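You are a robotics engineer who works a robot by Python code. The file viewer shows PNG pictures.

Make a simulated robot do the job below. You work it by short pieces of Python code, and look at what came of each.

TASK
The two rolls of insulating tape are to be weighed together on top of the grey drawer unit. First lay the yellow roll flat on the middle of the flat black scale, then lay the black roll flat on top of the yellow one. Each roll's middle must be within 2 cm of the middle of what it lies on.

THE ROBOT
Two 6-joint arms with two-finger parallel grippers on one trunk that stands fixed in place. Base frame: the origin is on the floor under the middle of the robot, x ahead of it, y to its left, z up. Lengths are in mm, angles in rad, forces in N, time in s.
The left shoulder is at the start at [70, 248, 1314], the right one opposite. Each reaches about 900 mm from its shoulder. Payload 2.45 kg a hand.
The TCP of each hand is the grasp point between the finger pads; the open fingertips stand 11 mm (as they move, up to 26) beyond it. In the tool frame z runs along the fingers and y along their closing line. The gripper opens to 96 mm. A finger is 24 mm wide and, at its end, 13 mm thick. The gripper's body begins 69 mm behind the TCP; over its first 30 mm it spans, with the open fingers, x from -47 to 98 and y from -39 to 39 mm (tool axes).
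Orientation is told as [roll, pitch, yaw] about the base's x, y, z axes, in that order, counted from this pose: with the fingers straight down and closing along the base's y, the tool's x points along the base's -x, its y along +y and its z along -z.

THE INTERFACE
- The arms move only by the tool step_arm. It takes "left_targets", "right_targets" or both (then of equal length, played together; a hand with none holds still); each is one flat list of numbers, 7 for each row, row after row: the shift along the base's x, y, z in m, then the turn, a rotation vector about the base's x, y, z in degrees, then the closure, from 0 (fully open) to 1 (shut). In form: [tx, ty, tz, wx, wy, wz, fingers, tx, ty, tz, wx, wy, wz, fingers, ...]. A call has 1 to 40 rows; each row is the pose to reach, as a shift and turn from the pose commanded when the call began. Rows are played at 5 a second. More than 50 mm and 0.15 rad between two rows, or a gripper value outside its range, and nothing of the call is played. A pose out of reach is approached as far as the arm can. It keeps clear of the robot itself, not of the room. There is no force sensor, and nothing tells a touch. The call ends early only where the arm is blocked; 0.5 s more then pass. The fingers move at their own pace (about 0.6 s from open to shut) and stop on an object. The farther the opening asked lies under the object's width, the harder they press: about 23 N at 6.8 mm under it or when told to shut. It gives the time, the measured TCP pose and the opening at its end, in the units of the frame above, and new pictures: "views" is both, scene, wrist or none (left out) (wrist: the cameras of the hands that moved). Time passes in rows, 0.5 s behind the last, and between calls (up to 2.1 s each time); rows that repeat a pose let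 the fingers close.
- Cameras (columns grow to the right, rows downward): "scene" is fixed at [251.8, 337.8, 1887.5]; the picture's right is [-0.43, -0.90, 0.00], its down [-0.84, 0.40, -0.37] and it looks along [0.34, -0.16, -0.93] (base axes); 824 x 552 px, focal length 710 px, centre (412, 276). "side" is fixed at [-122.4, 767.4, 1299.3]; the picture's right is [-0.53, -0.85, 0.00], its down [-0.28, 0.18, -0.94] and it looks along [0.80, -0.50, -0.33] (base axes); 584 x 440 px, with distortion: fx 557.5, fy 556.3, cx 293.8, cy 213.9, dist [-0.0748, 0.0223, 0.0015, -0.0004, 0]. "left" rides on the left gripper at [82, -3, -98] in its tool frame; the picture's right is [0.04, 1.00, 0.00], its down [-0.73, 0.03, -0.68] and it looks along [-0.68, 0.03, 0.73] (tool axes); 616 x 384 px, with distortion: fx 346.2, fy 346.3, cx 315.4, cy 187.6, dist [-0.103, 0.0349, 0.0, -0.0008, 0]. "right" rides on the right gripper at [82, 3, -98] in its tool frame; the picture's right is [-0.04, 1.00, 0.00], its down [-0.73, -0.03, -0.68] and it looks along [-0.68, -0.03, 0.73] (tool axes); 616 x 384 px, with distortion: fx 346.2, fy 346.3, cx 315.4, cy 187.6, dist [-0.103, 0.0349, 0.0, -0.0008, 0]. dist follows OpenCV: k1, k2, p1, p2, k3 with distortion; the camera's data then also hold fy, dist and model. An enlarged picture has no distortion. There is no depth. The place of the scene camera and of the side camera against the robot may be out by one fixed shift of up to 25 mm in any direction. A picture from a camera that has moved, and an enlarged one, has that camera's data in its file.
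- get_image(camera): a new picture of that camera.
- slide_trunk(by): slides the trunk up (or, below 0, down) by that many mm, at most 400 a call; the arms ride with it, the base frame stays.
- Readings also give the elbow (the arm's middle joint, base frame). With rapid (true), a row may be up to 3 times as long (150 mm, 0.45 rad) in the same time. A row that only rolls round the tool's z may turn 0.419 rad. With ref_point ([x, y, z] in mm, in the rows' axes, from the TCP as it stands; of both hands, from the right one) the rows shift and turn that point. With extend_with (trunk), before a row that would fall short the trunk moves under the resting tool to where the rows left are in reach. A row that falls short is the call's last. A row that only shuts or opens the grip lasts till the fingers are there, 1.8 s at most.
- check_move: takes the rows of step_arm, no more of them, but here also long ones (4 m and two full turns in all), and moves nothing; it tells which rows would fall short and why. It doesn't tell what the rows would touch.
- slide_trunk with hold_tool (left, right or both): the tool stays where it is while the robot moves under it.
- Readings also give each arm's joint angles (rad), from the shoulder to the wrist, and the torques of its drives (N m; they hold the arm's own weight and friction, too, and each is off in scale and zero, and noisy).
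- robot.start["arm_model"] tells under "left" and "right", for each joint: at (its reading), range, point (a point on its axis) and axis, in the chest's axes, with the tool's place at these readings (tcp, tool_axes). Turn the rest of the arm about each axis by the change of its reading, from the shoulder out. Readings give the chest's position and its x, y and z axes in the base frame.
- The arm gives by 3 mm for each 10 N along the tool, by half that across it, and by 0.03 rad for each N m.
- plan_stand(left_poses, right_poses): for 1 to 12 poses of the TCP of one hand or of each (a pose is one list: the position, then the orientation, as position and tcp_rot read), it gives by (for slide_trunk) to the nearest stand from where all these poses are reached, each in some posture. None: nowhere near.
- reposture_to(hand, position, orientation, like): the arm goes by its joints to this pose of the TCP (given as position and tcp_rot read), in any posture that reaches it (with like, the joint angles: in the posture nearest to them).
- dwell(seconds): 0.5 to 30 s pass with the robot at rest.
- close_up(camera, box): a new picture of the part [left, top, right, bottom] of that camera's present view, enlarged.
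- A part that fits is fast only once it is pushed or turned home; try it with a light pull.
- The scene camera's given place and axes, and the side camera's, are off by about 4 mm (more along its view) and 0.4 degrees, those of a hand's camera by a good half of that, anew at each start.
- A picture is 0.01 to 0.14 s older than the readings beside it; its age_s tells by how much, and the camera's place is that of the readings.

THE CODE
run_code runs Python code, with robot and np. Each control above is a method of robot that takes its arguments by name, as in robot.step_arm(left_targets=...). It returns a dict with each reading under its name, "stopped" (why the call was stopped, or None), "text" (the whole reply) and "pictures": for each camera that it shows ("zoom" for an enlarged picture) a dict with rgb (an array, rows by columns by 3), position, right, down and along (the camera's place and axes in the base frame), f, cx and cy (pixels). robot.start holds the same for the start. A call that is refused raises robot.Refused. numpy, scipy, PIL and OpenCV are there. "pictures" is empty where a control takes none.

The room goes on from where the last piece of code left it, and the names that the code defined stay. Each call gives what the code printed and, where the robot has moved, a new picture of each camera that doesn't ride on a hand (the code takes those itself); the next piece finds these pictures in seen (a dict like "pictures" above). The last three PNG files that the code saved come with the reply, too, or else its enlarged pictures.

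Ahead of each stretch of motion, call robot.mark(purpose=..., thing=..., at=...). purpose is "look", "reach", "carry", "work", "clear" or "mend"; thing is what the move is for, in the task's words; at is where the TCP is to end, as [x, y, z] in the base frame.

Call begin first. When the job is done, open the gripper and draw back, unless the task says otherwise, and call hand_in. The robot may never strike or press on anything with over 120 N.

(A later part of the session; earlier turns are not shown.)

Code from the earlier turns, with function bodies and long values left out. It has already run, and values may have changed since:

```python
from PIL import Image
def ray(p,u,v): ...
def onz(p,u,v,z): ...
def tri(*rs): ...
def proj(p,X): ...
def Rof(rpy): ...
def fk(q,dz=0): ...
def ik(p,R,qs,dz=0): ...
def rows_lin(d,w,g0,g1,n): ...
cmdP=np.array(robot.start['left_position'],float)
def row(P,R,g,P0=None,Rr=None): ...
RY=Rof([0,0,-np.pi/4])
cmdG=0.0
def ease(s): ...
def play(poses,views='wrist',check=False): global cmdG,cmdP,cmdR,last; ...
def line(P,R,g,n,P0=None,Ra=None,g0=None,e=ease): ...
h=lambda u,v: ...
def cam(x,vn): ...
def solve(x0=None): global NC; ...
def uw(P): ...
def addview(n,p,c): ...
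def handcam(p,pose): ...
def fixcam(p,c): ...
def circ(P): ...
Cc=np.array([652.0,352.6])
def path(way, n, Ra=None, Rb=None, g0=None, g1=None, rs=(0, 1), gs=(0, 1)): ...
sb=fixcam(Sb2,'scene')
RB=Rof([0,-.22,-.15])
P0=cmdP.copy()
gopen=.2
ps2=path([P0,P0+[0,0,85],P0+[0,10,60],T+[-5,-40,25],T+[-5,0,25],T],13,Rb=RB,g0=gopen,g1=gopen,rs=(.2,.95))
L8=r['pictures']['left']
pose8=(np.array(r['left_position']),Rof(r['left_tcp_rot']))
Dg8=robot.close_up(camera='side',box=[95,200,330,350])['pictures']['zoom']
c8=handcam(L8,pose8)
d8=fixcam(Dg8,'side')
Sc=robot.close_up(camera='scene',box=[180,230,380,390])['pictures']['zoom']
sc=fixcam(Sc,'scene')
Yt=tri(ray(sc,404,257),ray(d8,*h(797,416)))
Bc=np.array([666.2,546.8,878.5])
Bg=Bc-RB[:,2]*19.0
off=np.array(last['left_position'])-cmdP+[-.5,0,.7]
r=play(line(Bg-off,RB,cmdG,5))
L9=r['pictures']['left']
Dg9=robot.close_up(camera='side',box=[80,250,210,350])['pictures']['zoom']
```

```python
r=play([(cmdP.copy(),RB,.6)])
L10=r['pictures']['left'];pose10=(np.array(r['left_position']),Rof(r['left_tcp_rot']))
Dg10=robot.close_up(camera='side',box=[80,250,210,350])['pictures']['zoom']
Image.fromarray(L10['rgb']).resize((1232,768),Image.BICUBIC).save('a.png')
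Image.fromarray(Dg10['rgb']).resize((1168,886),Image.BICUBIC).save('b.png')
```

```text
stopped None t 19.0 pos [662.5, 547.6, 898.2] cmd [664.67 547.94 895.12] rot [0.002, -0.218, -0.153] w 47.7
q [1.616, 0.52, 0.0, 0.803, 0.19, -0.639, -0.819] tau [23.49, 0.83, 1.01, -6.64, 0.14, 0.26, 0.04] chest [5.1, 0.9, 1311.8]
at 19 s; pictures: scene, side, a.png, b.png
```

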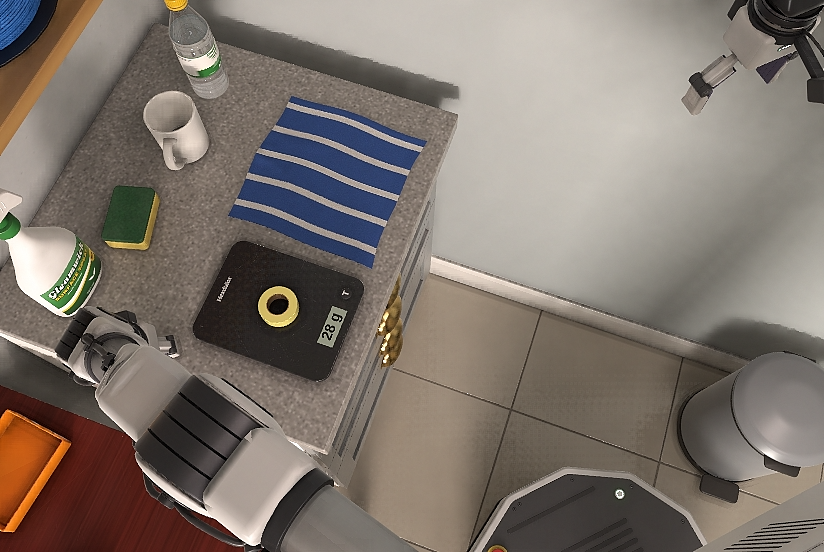

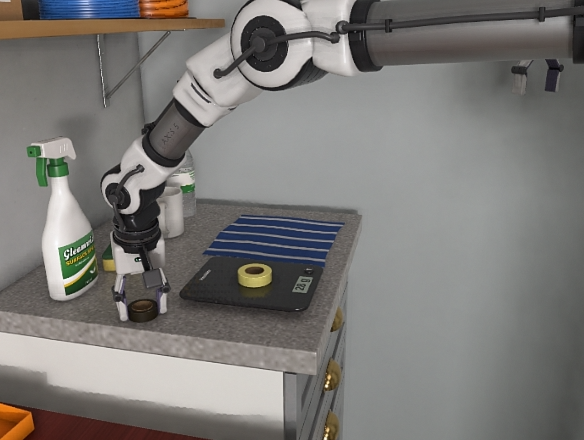

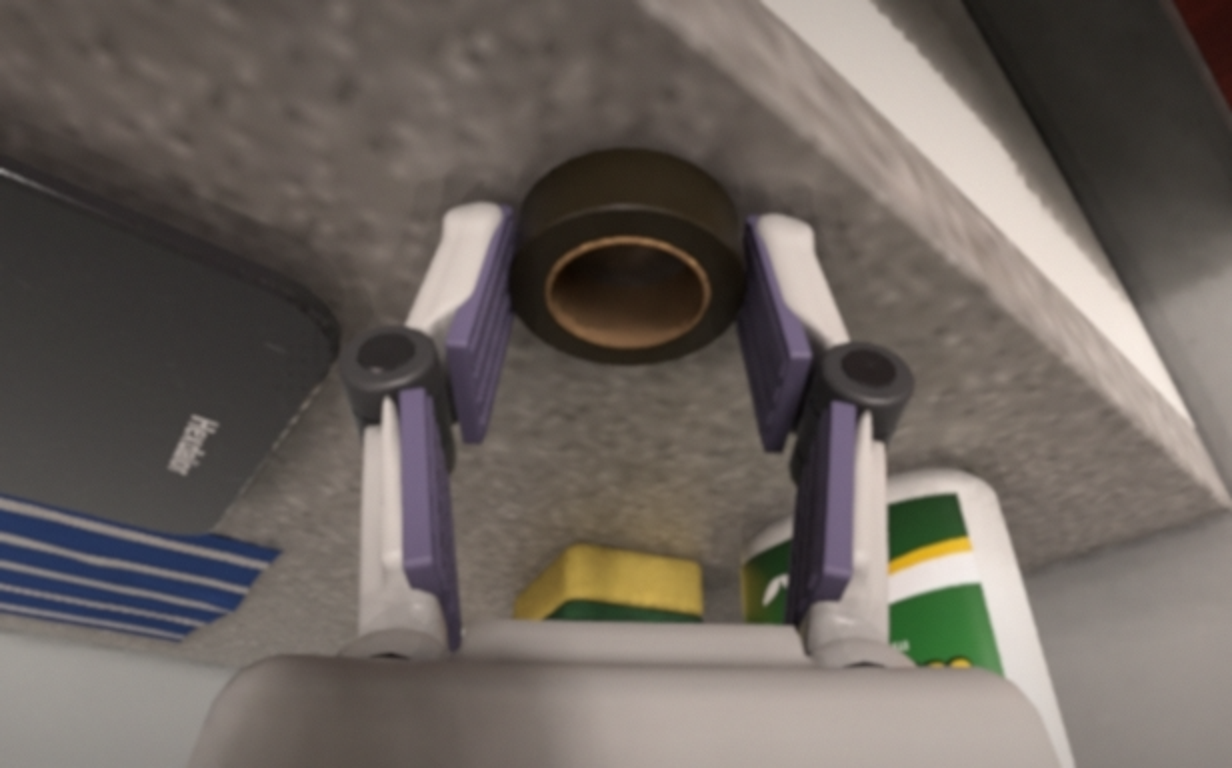

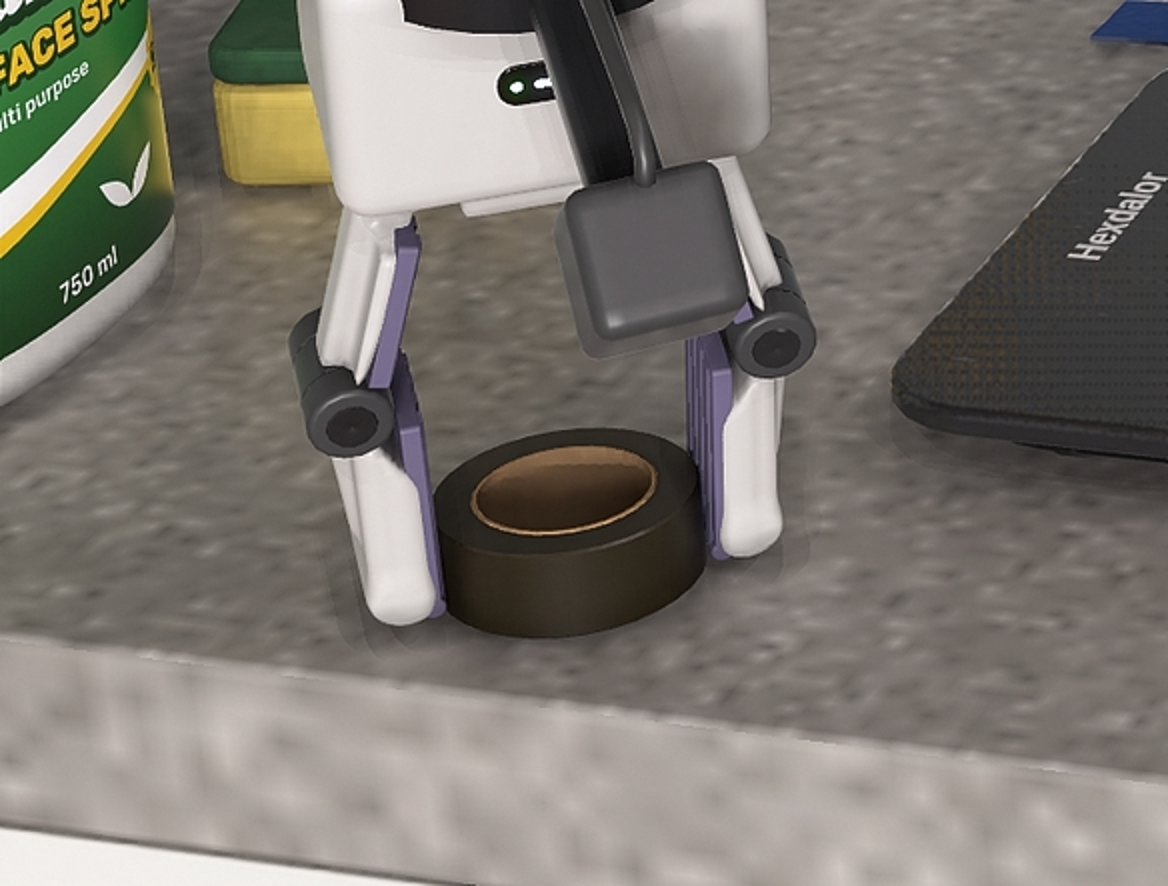

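```python
c10=handcam(L10,pose10);d10=fixcam(Dg10,'side')
Bh=tri(ray(c10,*h(628,295)),ray(d10,*h(564,490)));print(Bh)
d=np.r_[Yt[0][:2]-Bh[0][:2],36.5]
P0=cmdP.copy();T=P0+d+[0,0,14]
ps=path([P0,P0+[-3,0,90],P0+[-5,-20,80],T+[0,40,25],T+[0,0,32],T],13)
print(np.array([p[0] for p in ps]));print(play(ps,check=True))
robot.mark(purpose='carry',thing='black roll of insulating tape',at=[float(a) for a in pose10[0]+d])
r=play(ps)
L11=r['pictures']['left'];pose11=(np.array(r['left_position']),Rof(r['left_tcp_rot']))
Dg11=robot.close_up(camera='side',box=[195,215,325,315])['pictures']['zoom']
Image.fromarray(L11['rgb']).resize((1232,768),Image.BICUBIC).save('a.png')
Image.fromarray(Dg11['rgb']).resize((1168,886),Image.BICUBIC).save('b.png')
```

```text
(array([662.18, 548.55, 886.87]), [0.3, 0.3])
[[664.38 547.86 903.39]
 [663.85 547.15 917.48]
 [662.96 543.83 936.04]
 [661.52 532.2  955.06]
 [659.82 509.86 966.31]
 [658.26 483.44 970.82]
 [656.87 456.1  972.25]
 [655.67 429.24 972.07]
 [654.66 404.01 970.75]
 [653.87 381.55 968.11]
 [653.35 363.39 963.05]
 [653.15 353.25 953.71]
 [653.14 351.8  945.62]]
every row is in reach
stopped None t 22.0 pos [651.9, 350.5, 948.3] cmd [653.14 351.8  945.62] rot [0.002, -0.216, -0.153] w 47.7
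q [1.927, 0.239, 0.0, 1.41, -0.007, -0.3, -0.38] tau [25.97, 0.16, 1.39, -4.99, 0.14, 0.45, 0.0] chest [6.1, 1.8, 1311.6]
at 22 s; pictures: scene, side, a.png, b.png
```

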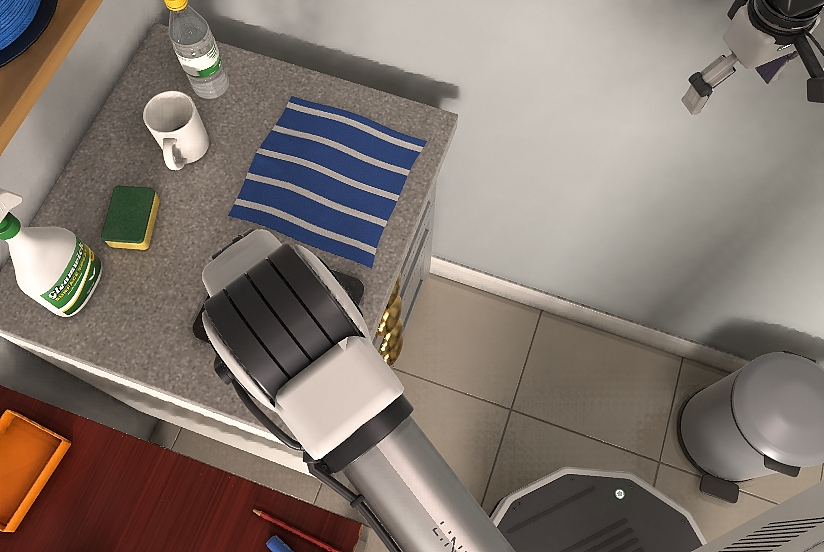

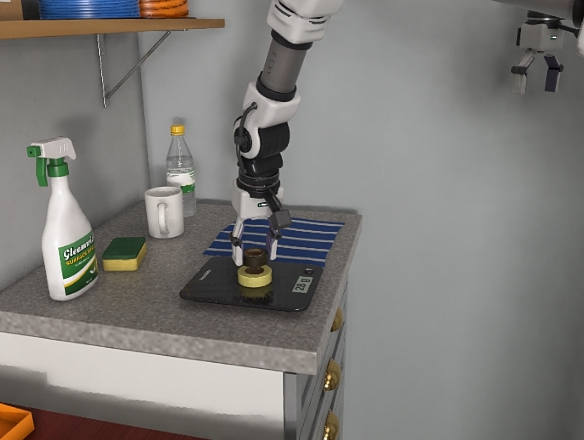

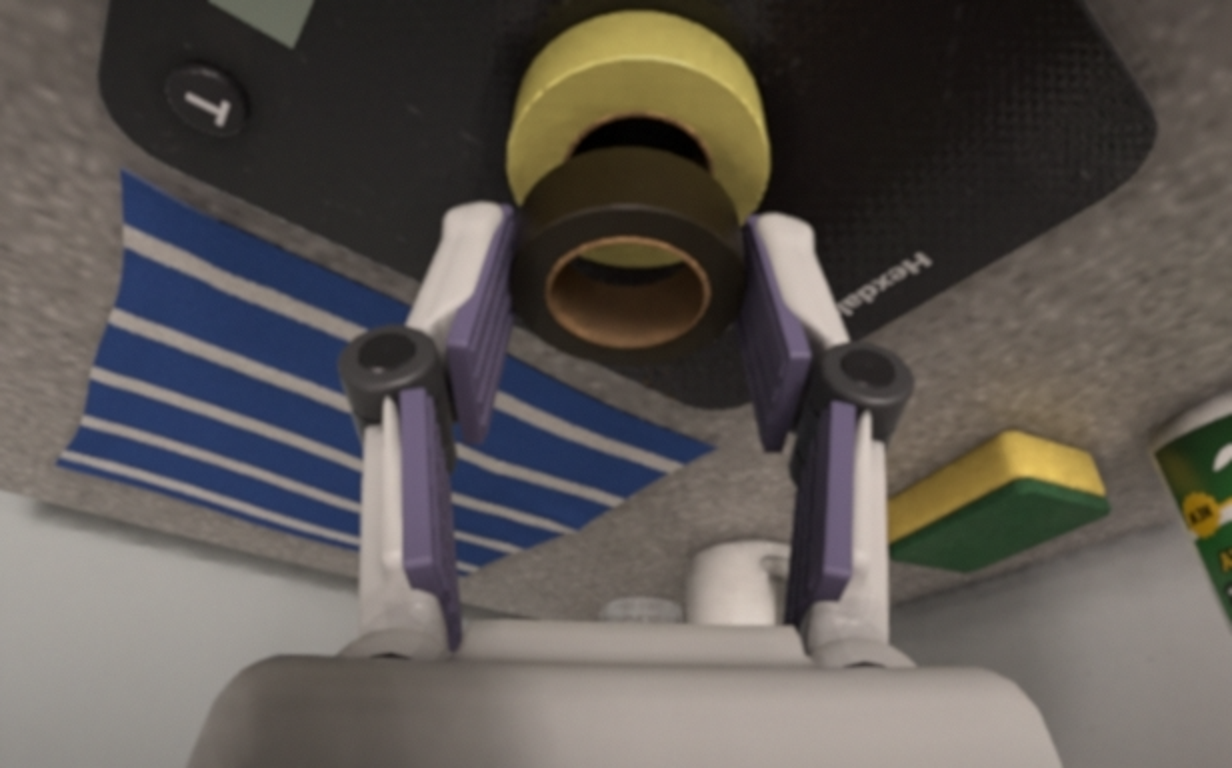

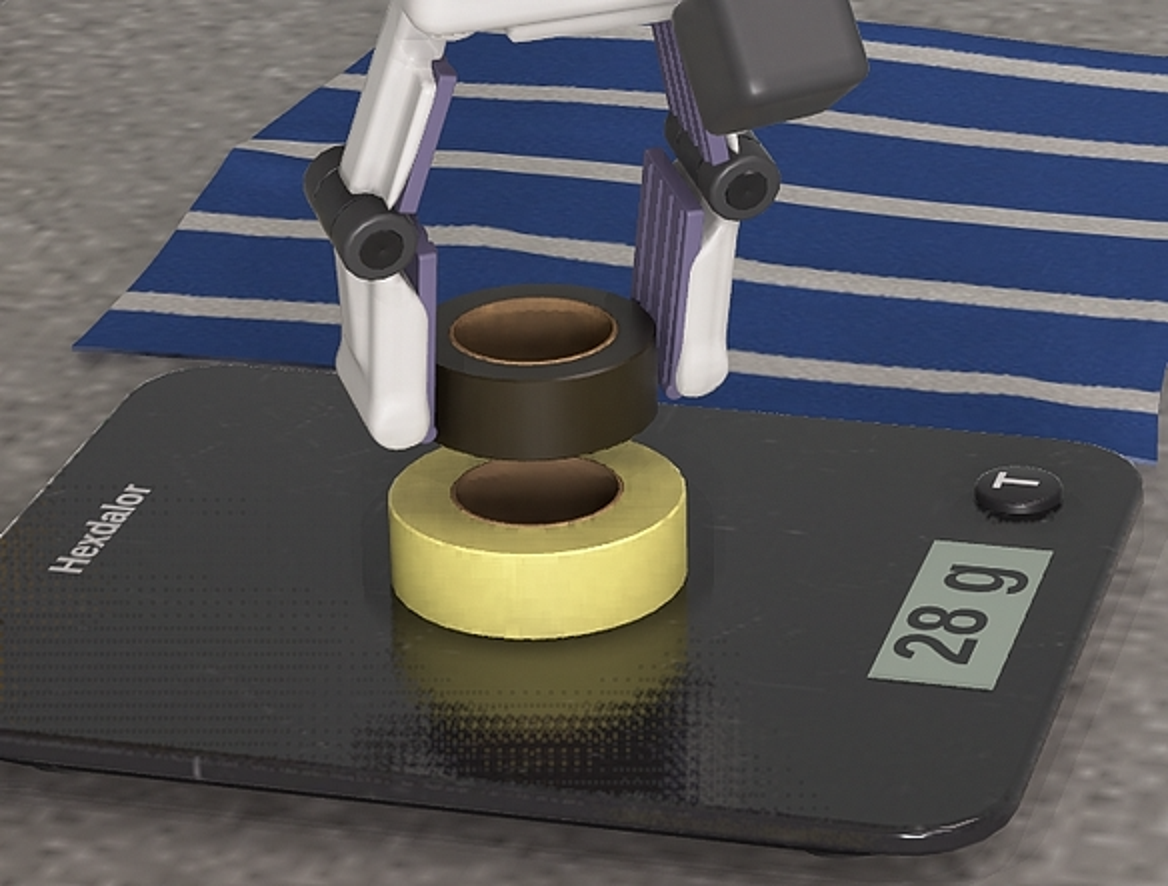

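```python
c11=handcam(L11,pose11);d11=fixcam(Dg11,'side')
zb=884.6+pose11[0][2]-pose10[0][2];print(zb)
print('B',circ([onz(c11,*h(*q),zb) for q in [(547,290),(628,237),(710,293),(628,349)]]),circ([onz(d11,*h(*q),zb) for q in [(451,333),(534,297),(618,328),(534,364)]]))
print('B at grasp',circ([onz(c10,*h(*q),884.6) for q in [(547,290),(628,237),(710,293),(628,349)]]))
print('Y',circ([onz(c11,*h(*q),903.8) for q in [(506,165),(638,57),(771,165),(545,92),(738,95),(630,268)]]),circ([onz(d11,*h(*q),903.8) for q in [(388,497),(687,490),(535,554),(430,535),(650,527)]]))
print('B bottom',[np.linalg.norm(onz(d11,*h(540,460),z)[:2]-onz(d11,*h(534,330),zb)[:2]) for z in(zb-18,zb-17,zb-16)])
```

```text
934.7
B (array([655.42, 350.61]), np.float64(16.71143238478503)) (array([655.17, 349.57]), np.float64(16.33897720583251))
B at grasp (array([666.06, 548.44]), np.float64(16.52081914791544))
Y (array([650.34, 353.2 ]), np.float64(29.063664582457598)) (array([650.1 , 352.48]), np.float64(28.931824018474895))
B bottom [np.float64(21.00081803539797), np.float64(23.19281847553185), np.float64(25.384876430430978)]
at 22 s; pictures: none, as the robot has not moved
```

```python
P0=cmdP.copy();d=np.array([-5.1,2.7,-13.8])
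robot.mark(purpose='carry',thing='black roll of insulating tape',at=[float(a) for a in pose11[0]+d])
r=play([(P0+d*[a,a,b],RB,cmdG) for a,b in [(.5,.28),(.9,.6),(1,.86),(1,1)]])
L12=r['pictures']['left'];pose12=(np.array(r['left_position']),Rof(r['left_tcp_rot']))
Dg12=robot.close_up(camera='side',box=[195,215,325,315])['pictures']['zoom']
Image.fromarray(L12['rgb']).resize((1232,768),Image.BICUBIC).save('a.png')
Image.fromarray(Dg12['rgb']).resize((1168,886),Image.BICUBIC).save('b.png')
```

```text
stopped None t 23.3 pos [645.7, 353.7, 934.7] cmd [648.04 354.5  931.82] rot [0.002, -0.216, -0.153] w 47.7
q [1.901, 0.248, 0.0, 1.41, 0.01, -0.276, -0.407] tau [26.37, 0.34, 0.86, -4.72, -0.02, 0.45, 0.03] chest [6.0, 1.7, 1311.6]
at 23 s; pictures: scene, side, a.png, b.png
```

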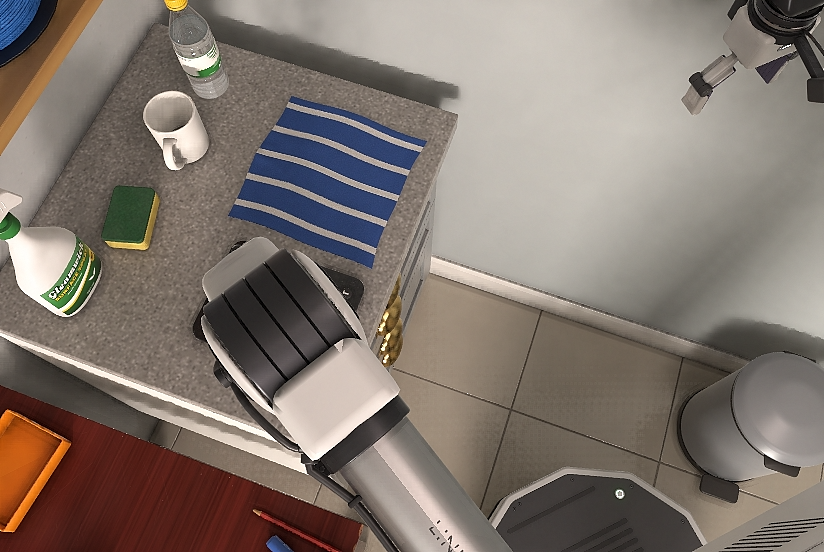

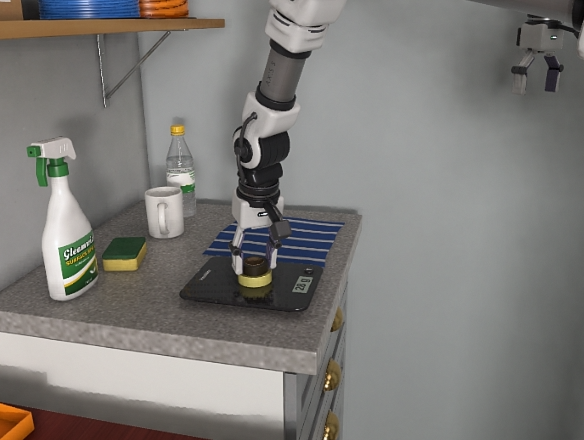

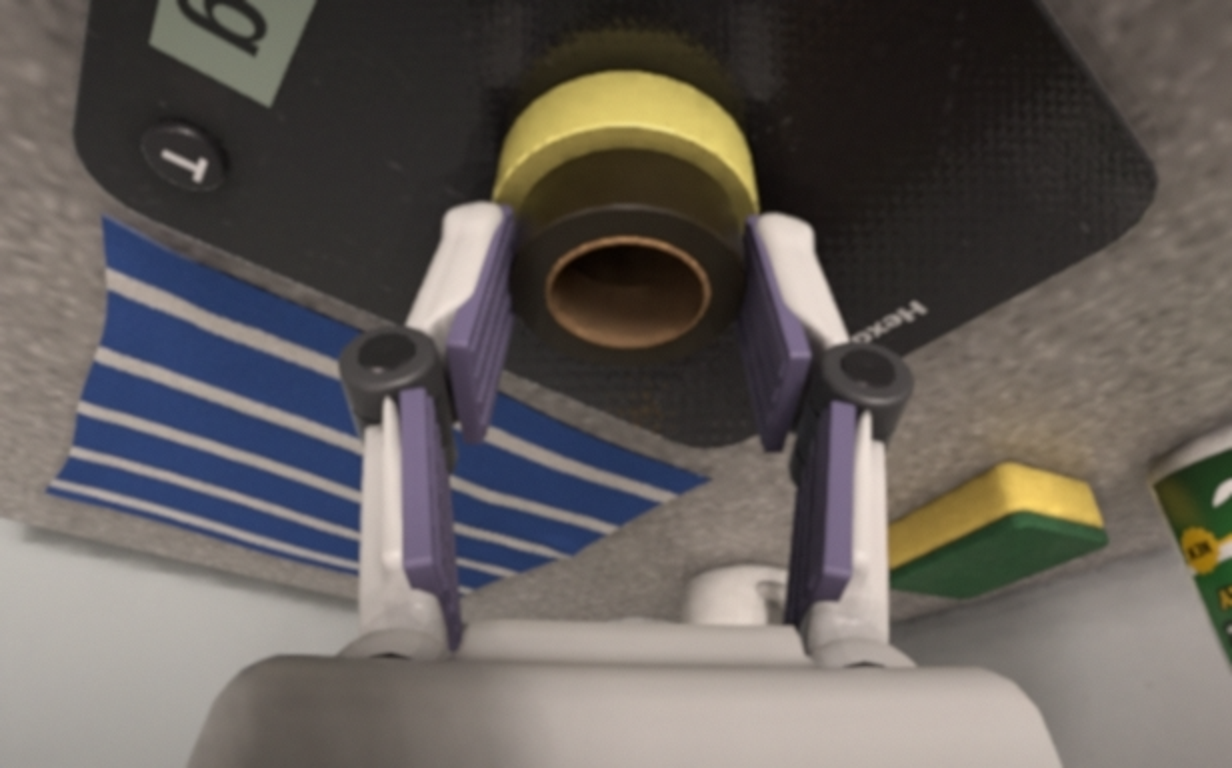

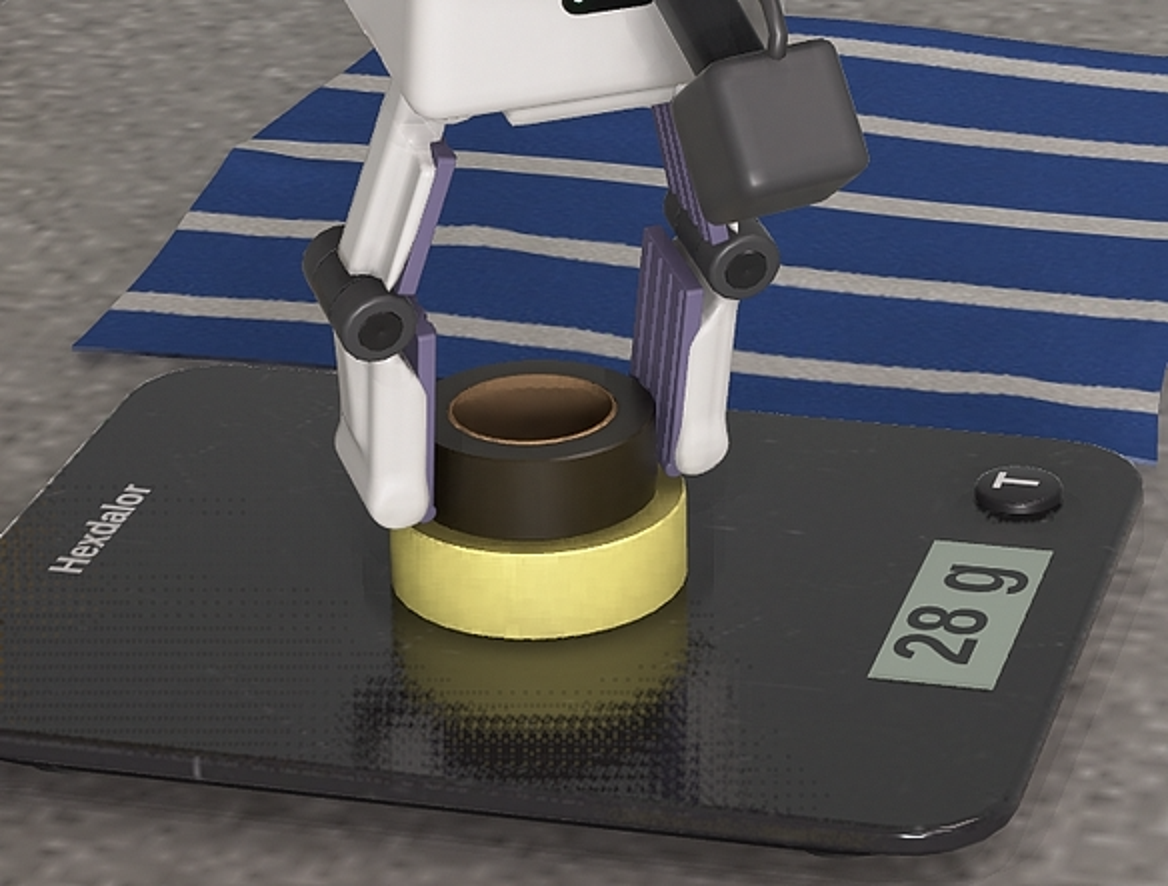

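```python
P1=cmdP+[0.3,-0.3,-1.0]
RE=Rof([0,0,-.15])
T=np.array([540.,420,1020])
ps=path([P1,P1+[-8,0,60],P1+[-25,10,80],T],9,Ra=RB,Rb=RE,g0=.22,g1=0.,rs=(.2,1),gs=(.3,.8))
print(play([(P1,RB,cmdG),(P1,RB,.22)]+ps,check=True))
robot.mark(purpose='clear',thing='black roll of insulating tape',at=[float(a) for a in T])
r=play([(P1,RB,cmdG),(P1,RB,.22)],views='none')
assert r['left_grip_width']>68
r=play(ps)
Sf=robot.close_up(camera='scene',box=[180,230,380,390])['pictures']['zoom']
Df=robot.close_up(camera='side',box=[170,220,335,345])['pictures']['zoom']
Lf=r['pictures']['left']
Image.fromarray(Sf['rgb']).save('a.png')
Image.fromarray(Df['rgb']).resize((1168,886),Image.BICUBIC).save('b.png')
Image.fromarray(Lf['rgb']).resize((1232,768),Image.BICUBIC).save('c.png')
```

```text
every row is in reach
stopped None t 24.3 pos [645.5, 354.0, 933.7] cmd [648.34 354.2  930.82] rot [0.0, -0.216, -0.153] w 74.9
q [1.895, 0.246, 0.0, 1.405, 0.017, -0.278, -0.41] tau [25.61, 0.11, 1.22, -4.99, 0.1, 0.37, 0.03] chest [5.9, 1.7, 1311.6]
stopped None t 26.5 pos [537.9, 419.7, 1020.5] cmd [ 540.  420. 1020.] rot [-0.006, -0.003, -0.153] w 95.0
q [2.217, 0.49, 0.0, 1.71, -0.592, -0.52, -0.026] tau [20.83, -4.3, 1.02, -4.55, 0.09, 0.06, 0.07] chest [5.7, 1.5, 1311.7]
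at 27 s; pictures: scene, side, a.png, b.png, c.png
```

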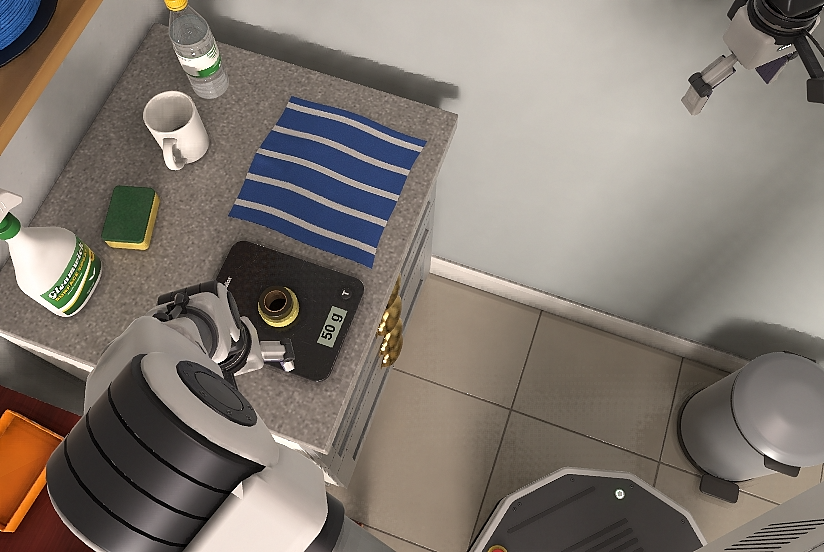

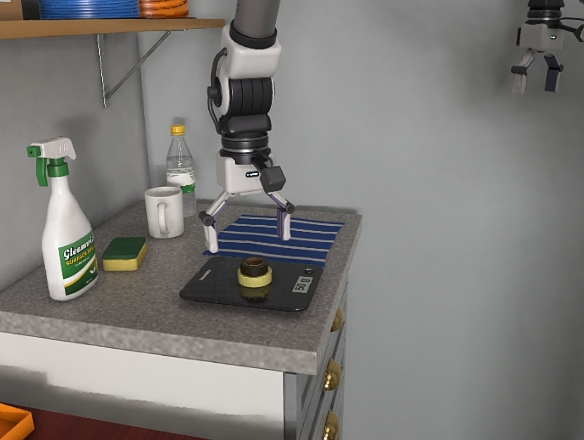

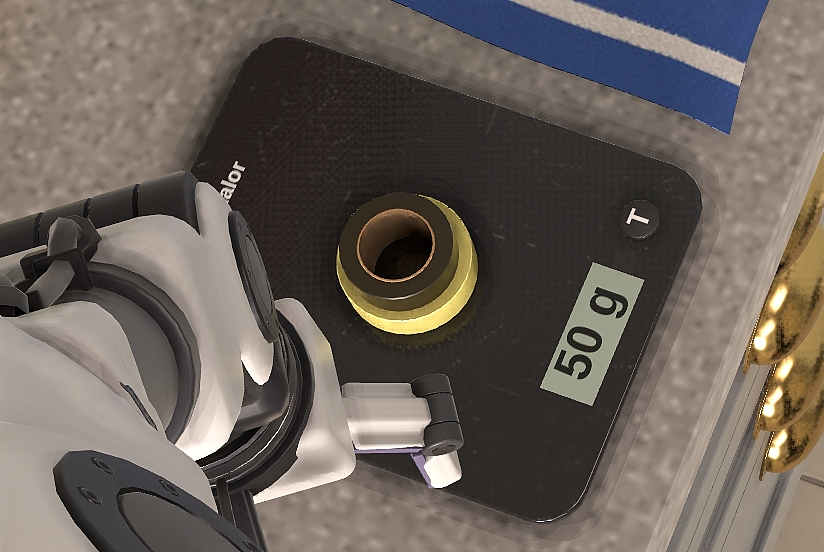

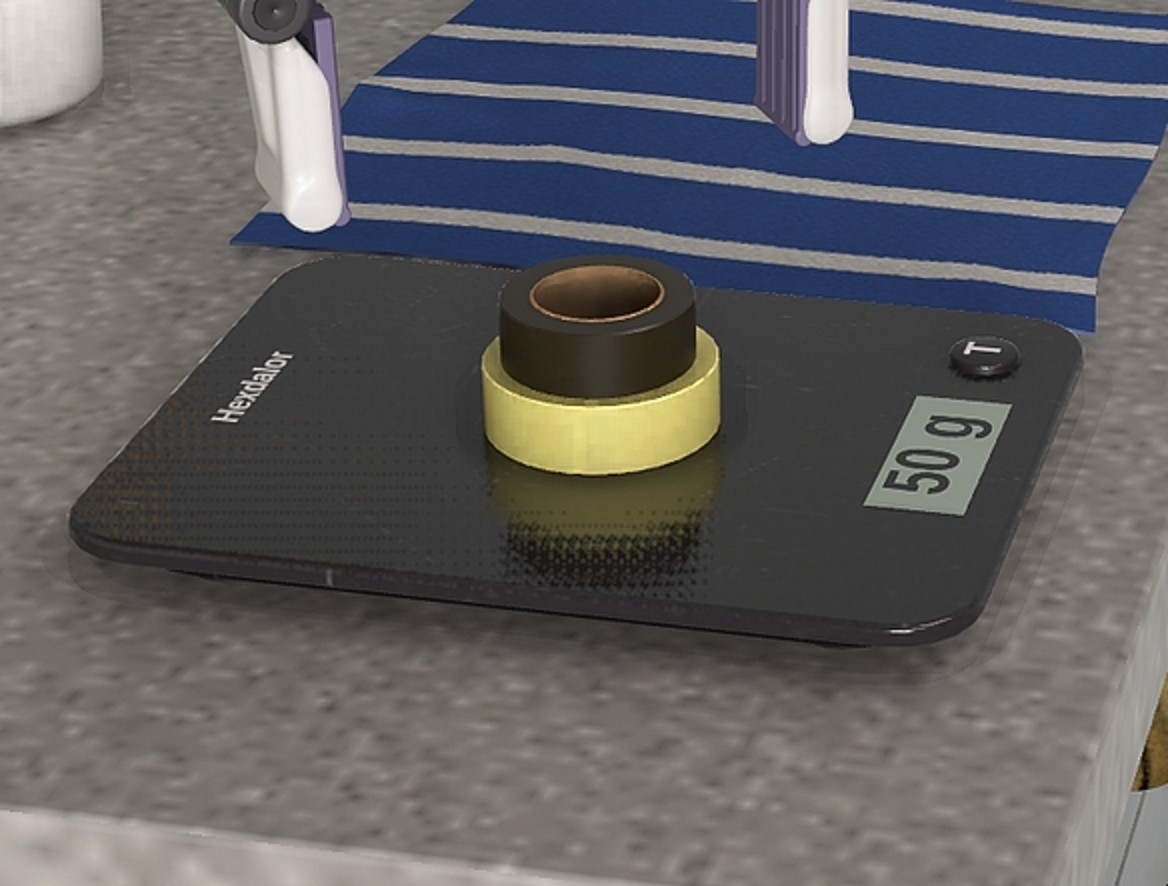

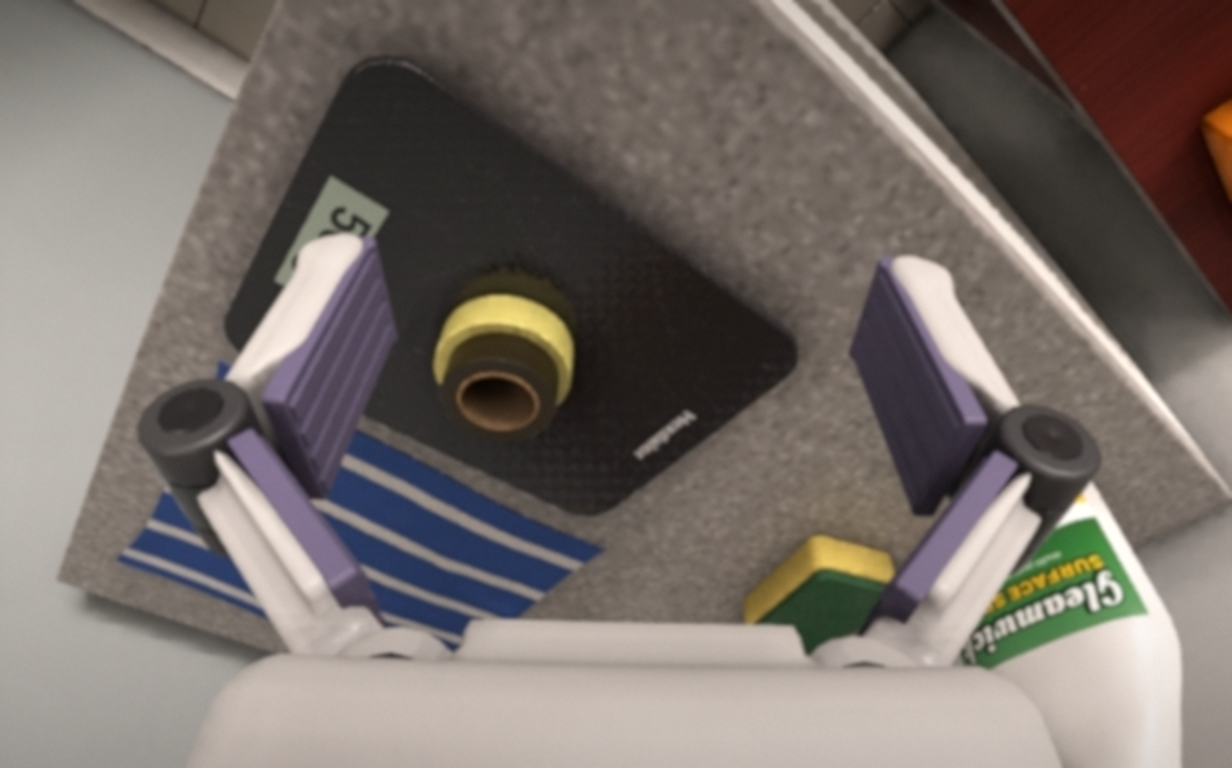

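```python
sf=fixcam(Sf,'scene');df=fixcam(Df,'side')
Bf=tri(ray(sf,396,245),ray(df,*h(597,293)));print('black top',Bf)
Yf=circ([onz(df,*h(*q),903.8) for q in [(483,362),(720,355),(600,406),(520,394),(690,387)]]);print('yellow',Yf, Yt[0])
print('yellow-scale',np.linalg.norm(Yt[0][:2]-Cc),'black-yellow',np.linalg.norm(Bf[0][:2]-Yt[0][:2]))
```

```text
black top (array([650.48, 353.12, 920.19]), [0.1, 0.1])
yellow (array([650.01, 352.31]), np.float64(28.88946594163933)) [650.65 352.4  903.77]
yellow-scale 1.36456272682878 black-yellow 0.7382176730459612
at 27 s; pictures: none, as the robot has not moved
```

Request:
hand_in()

```text
Handed in.
```

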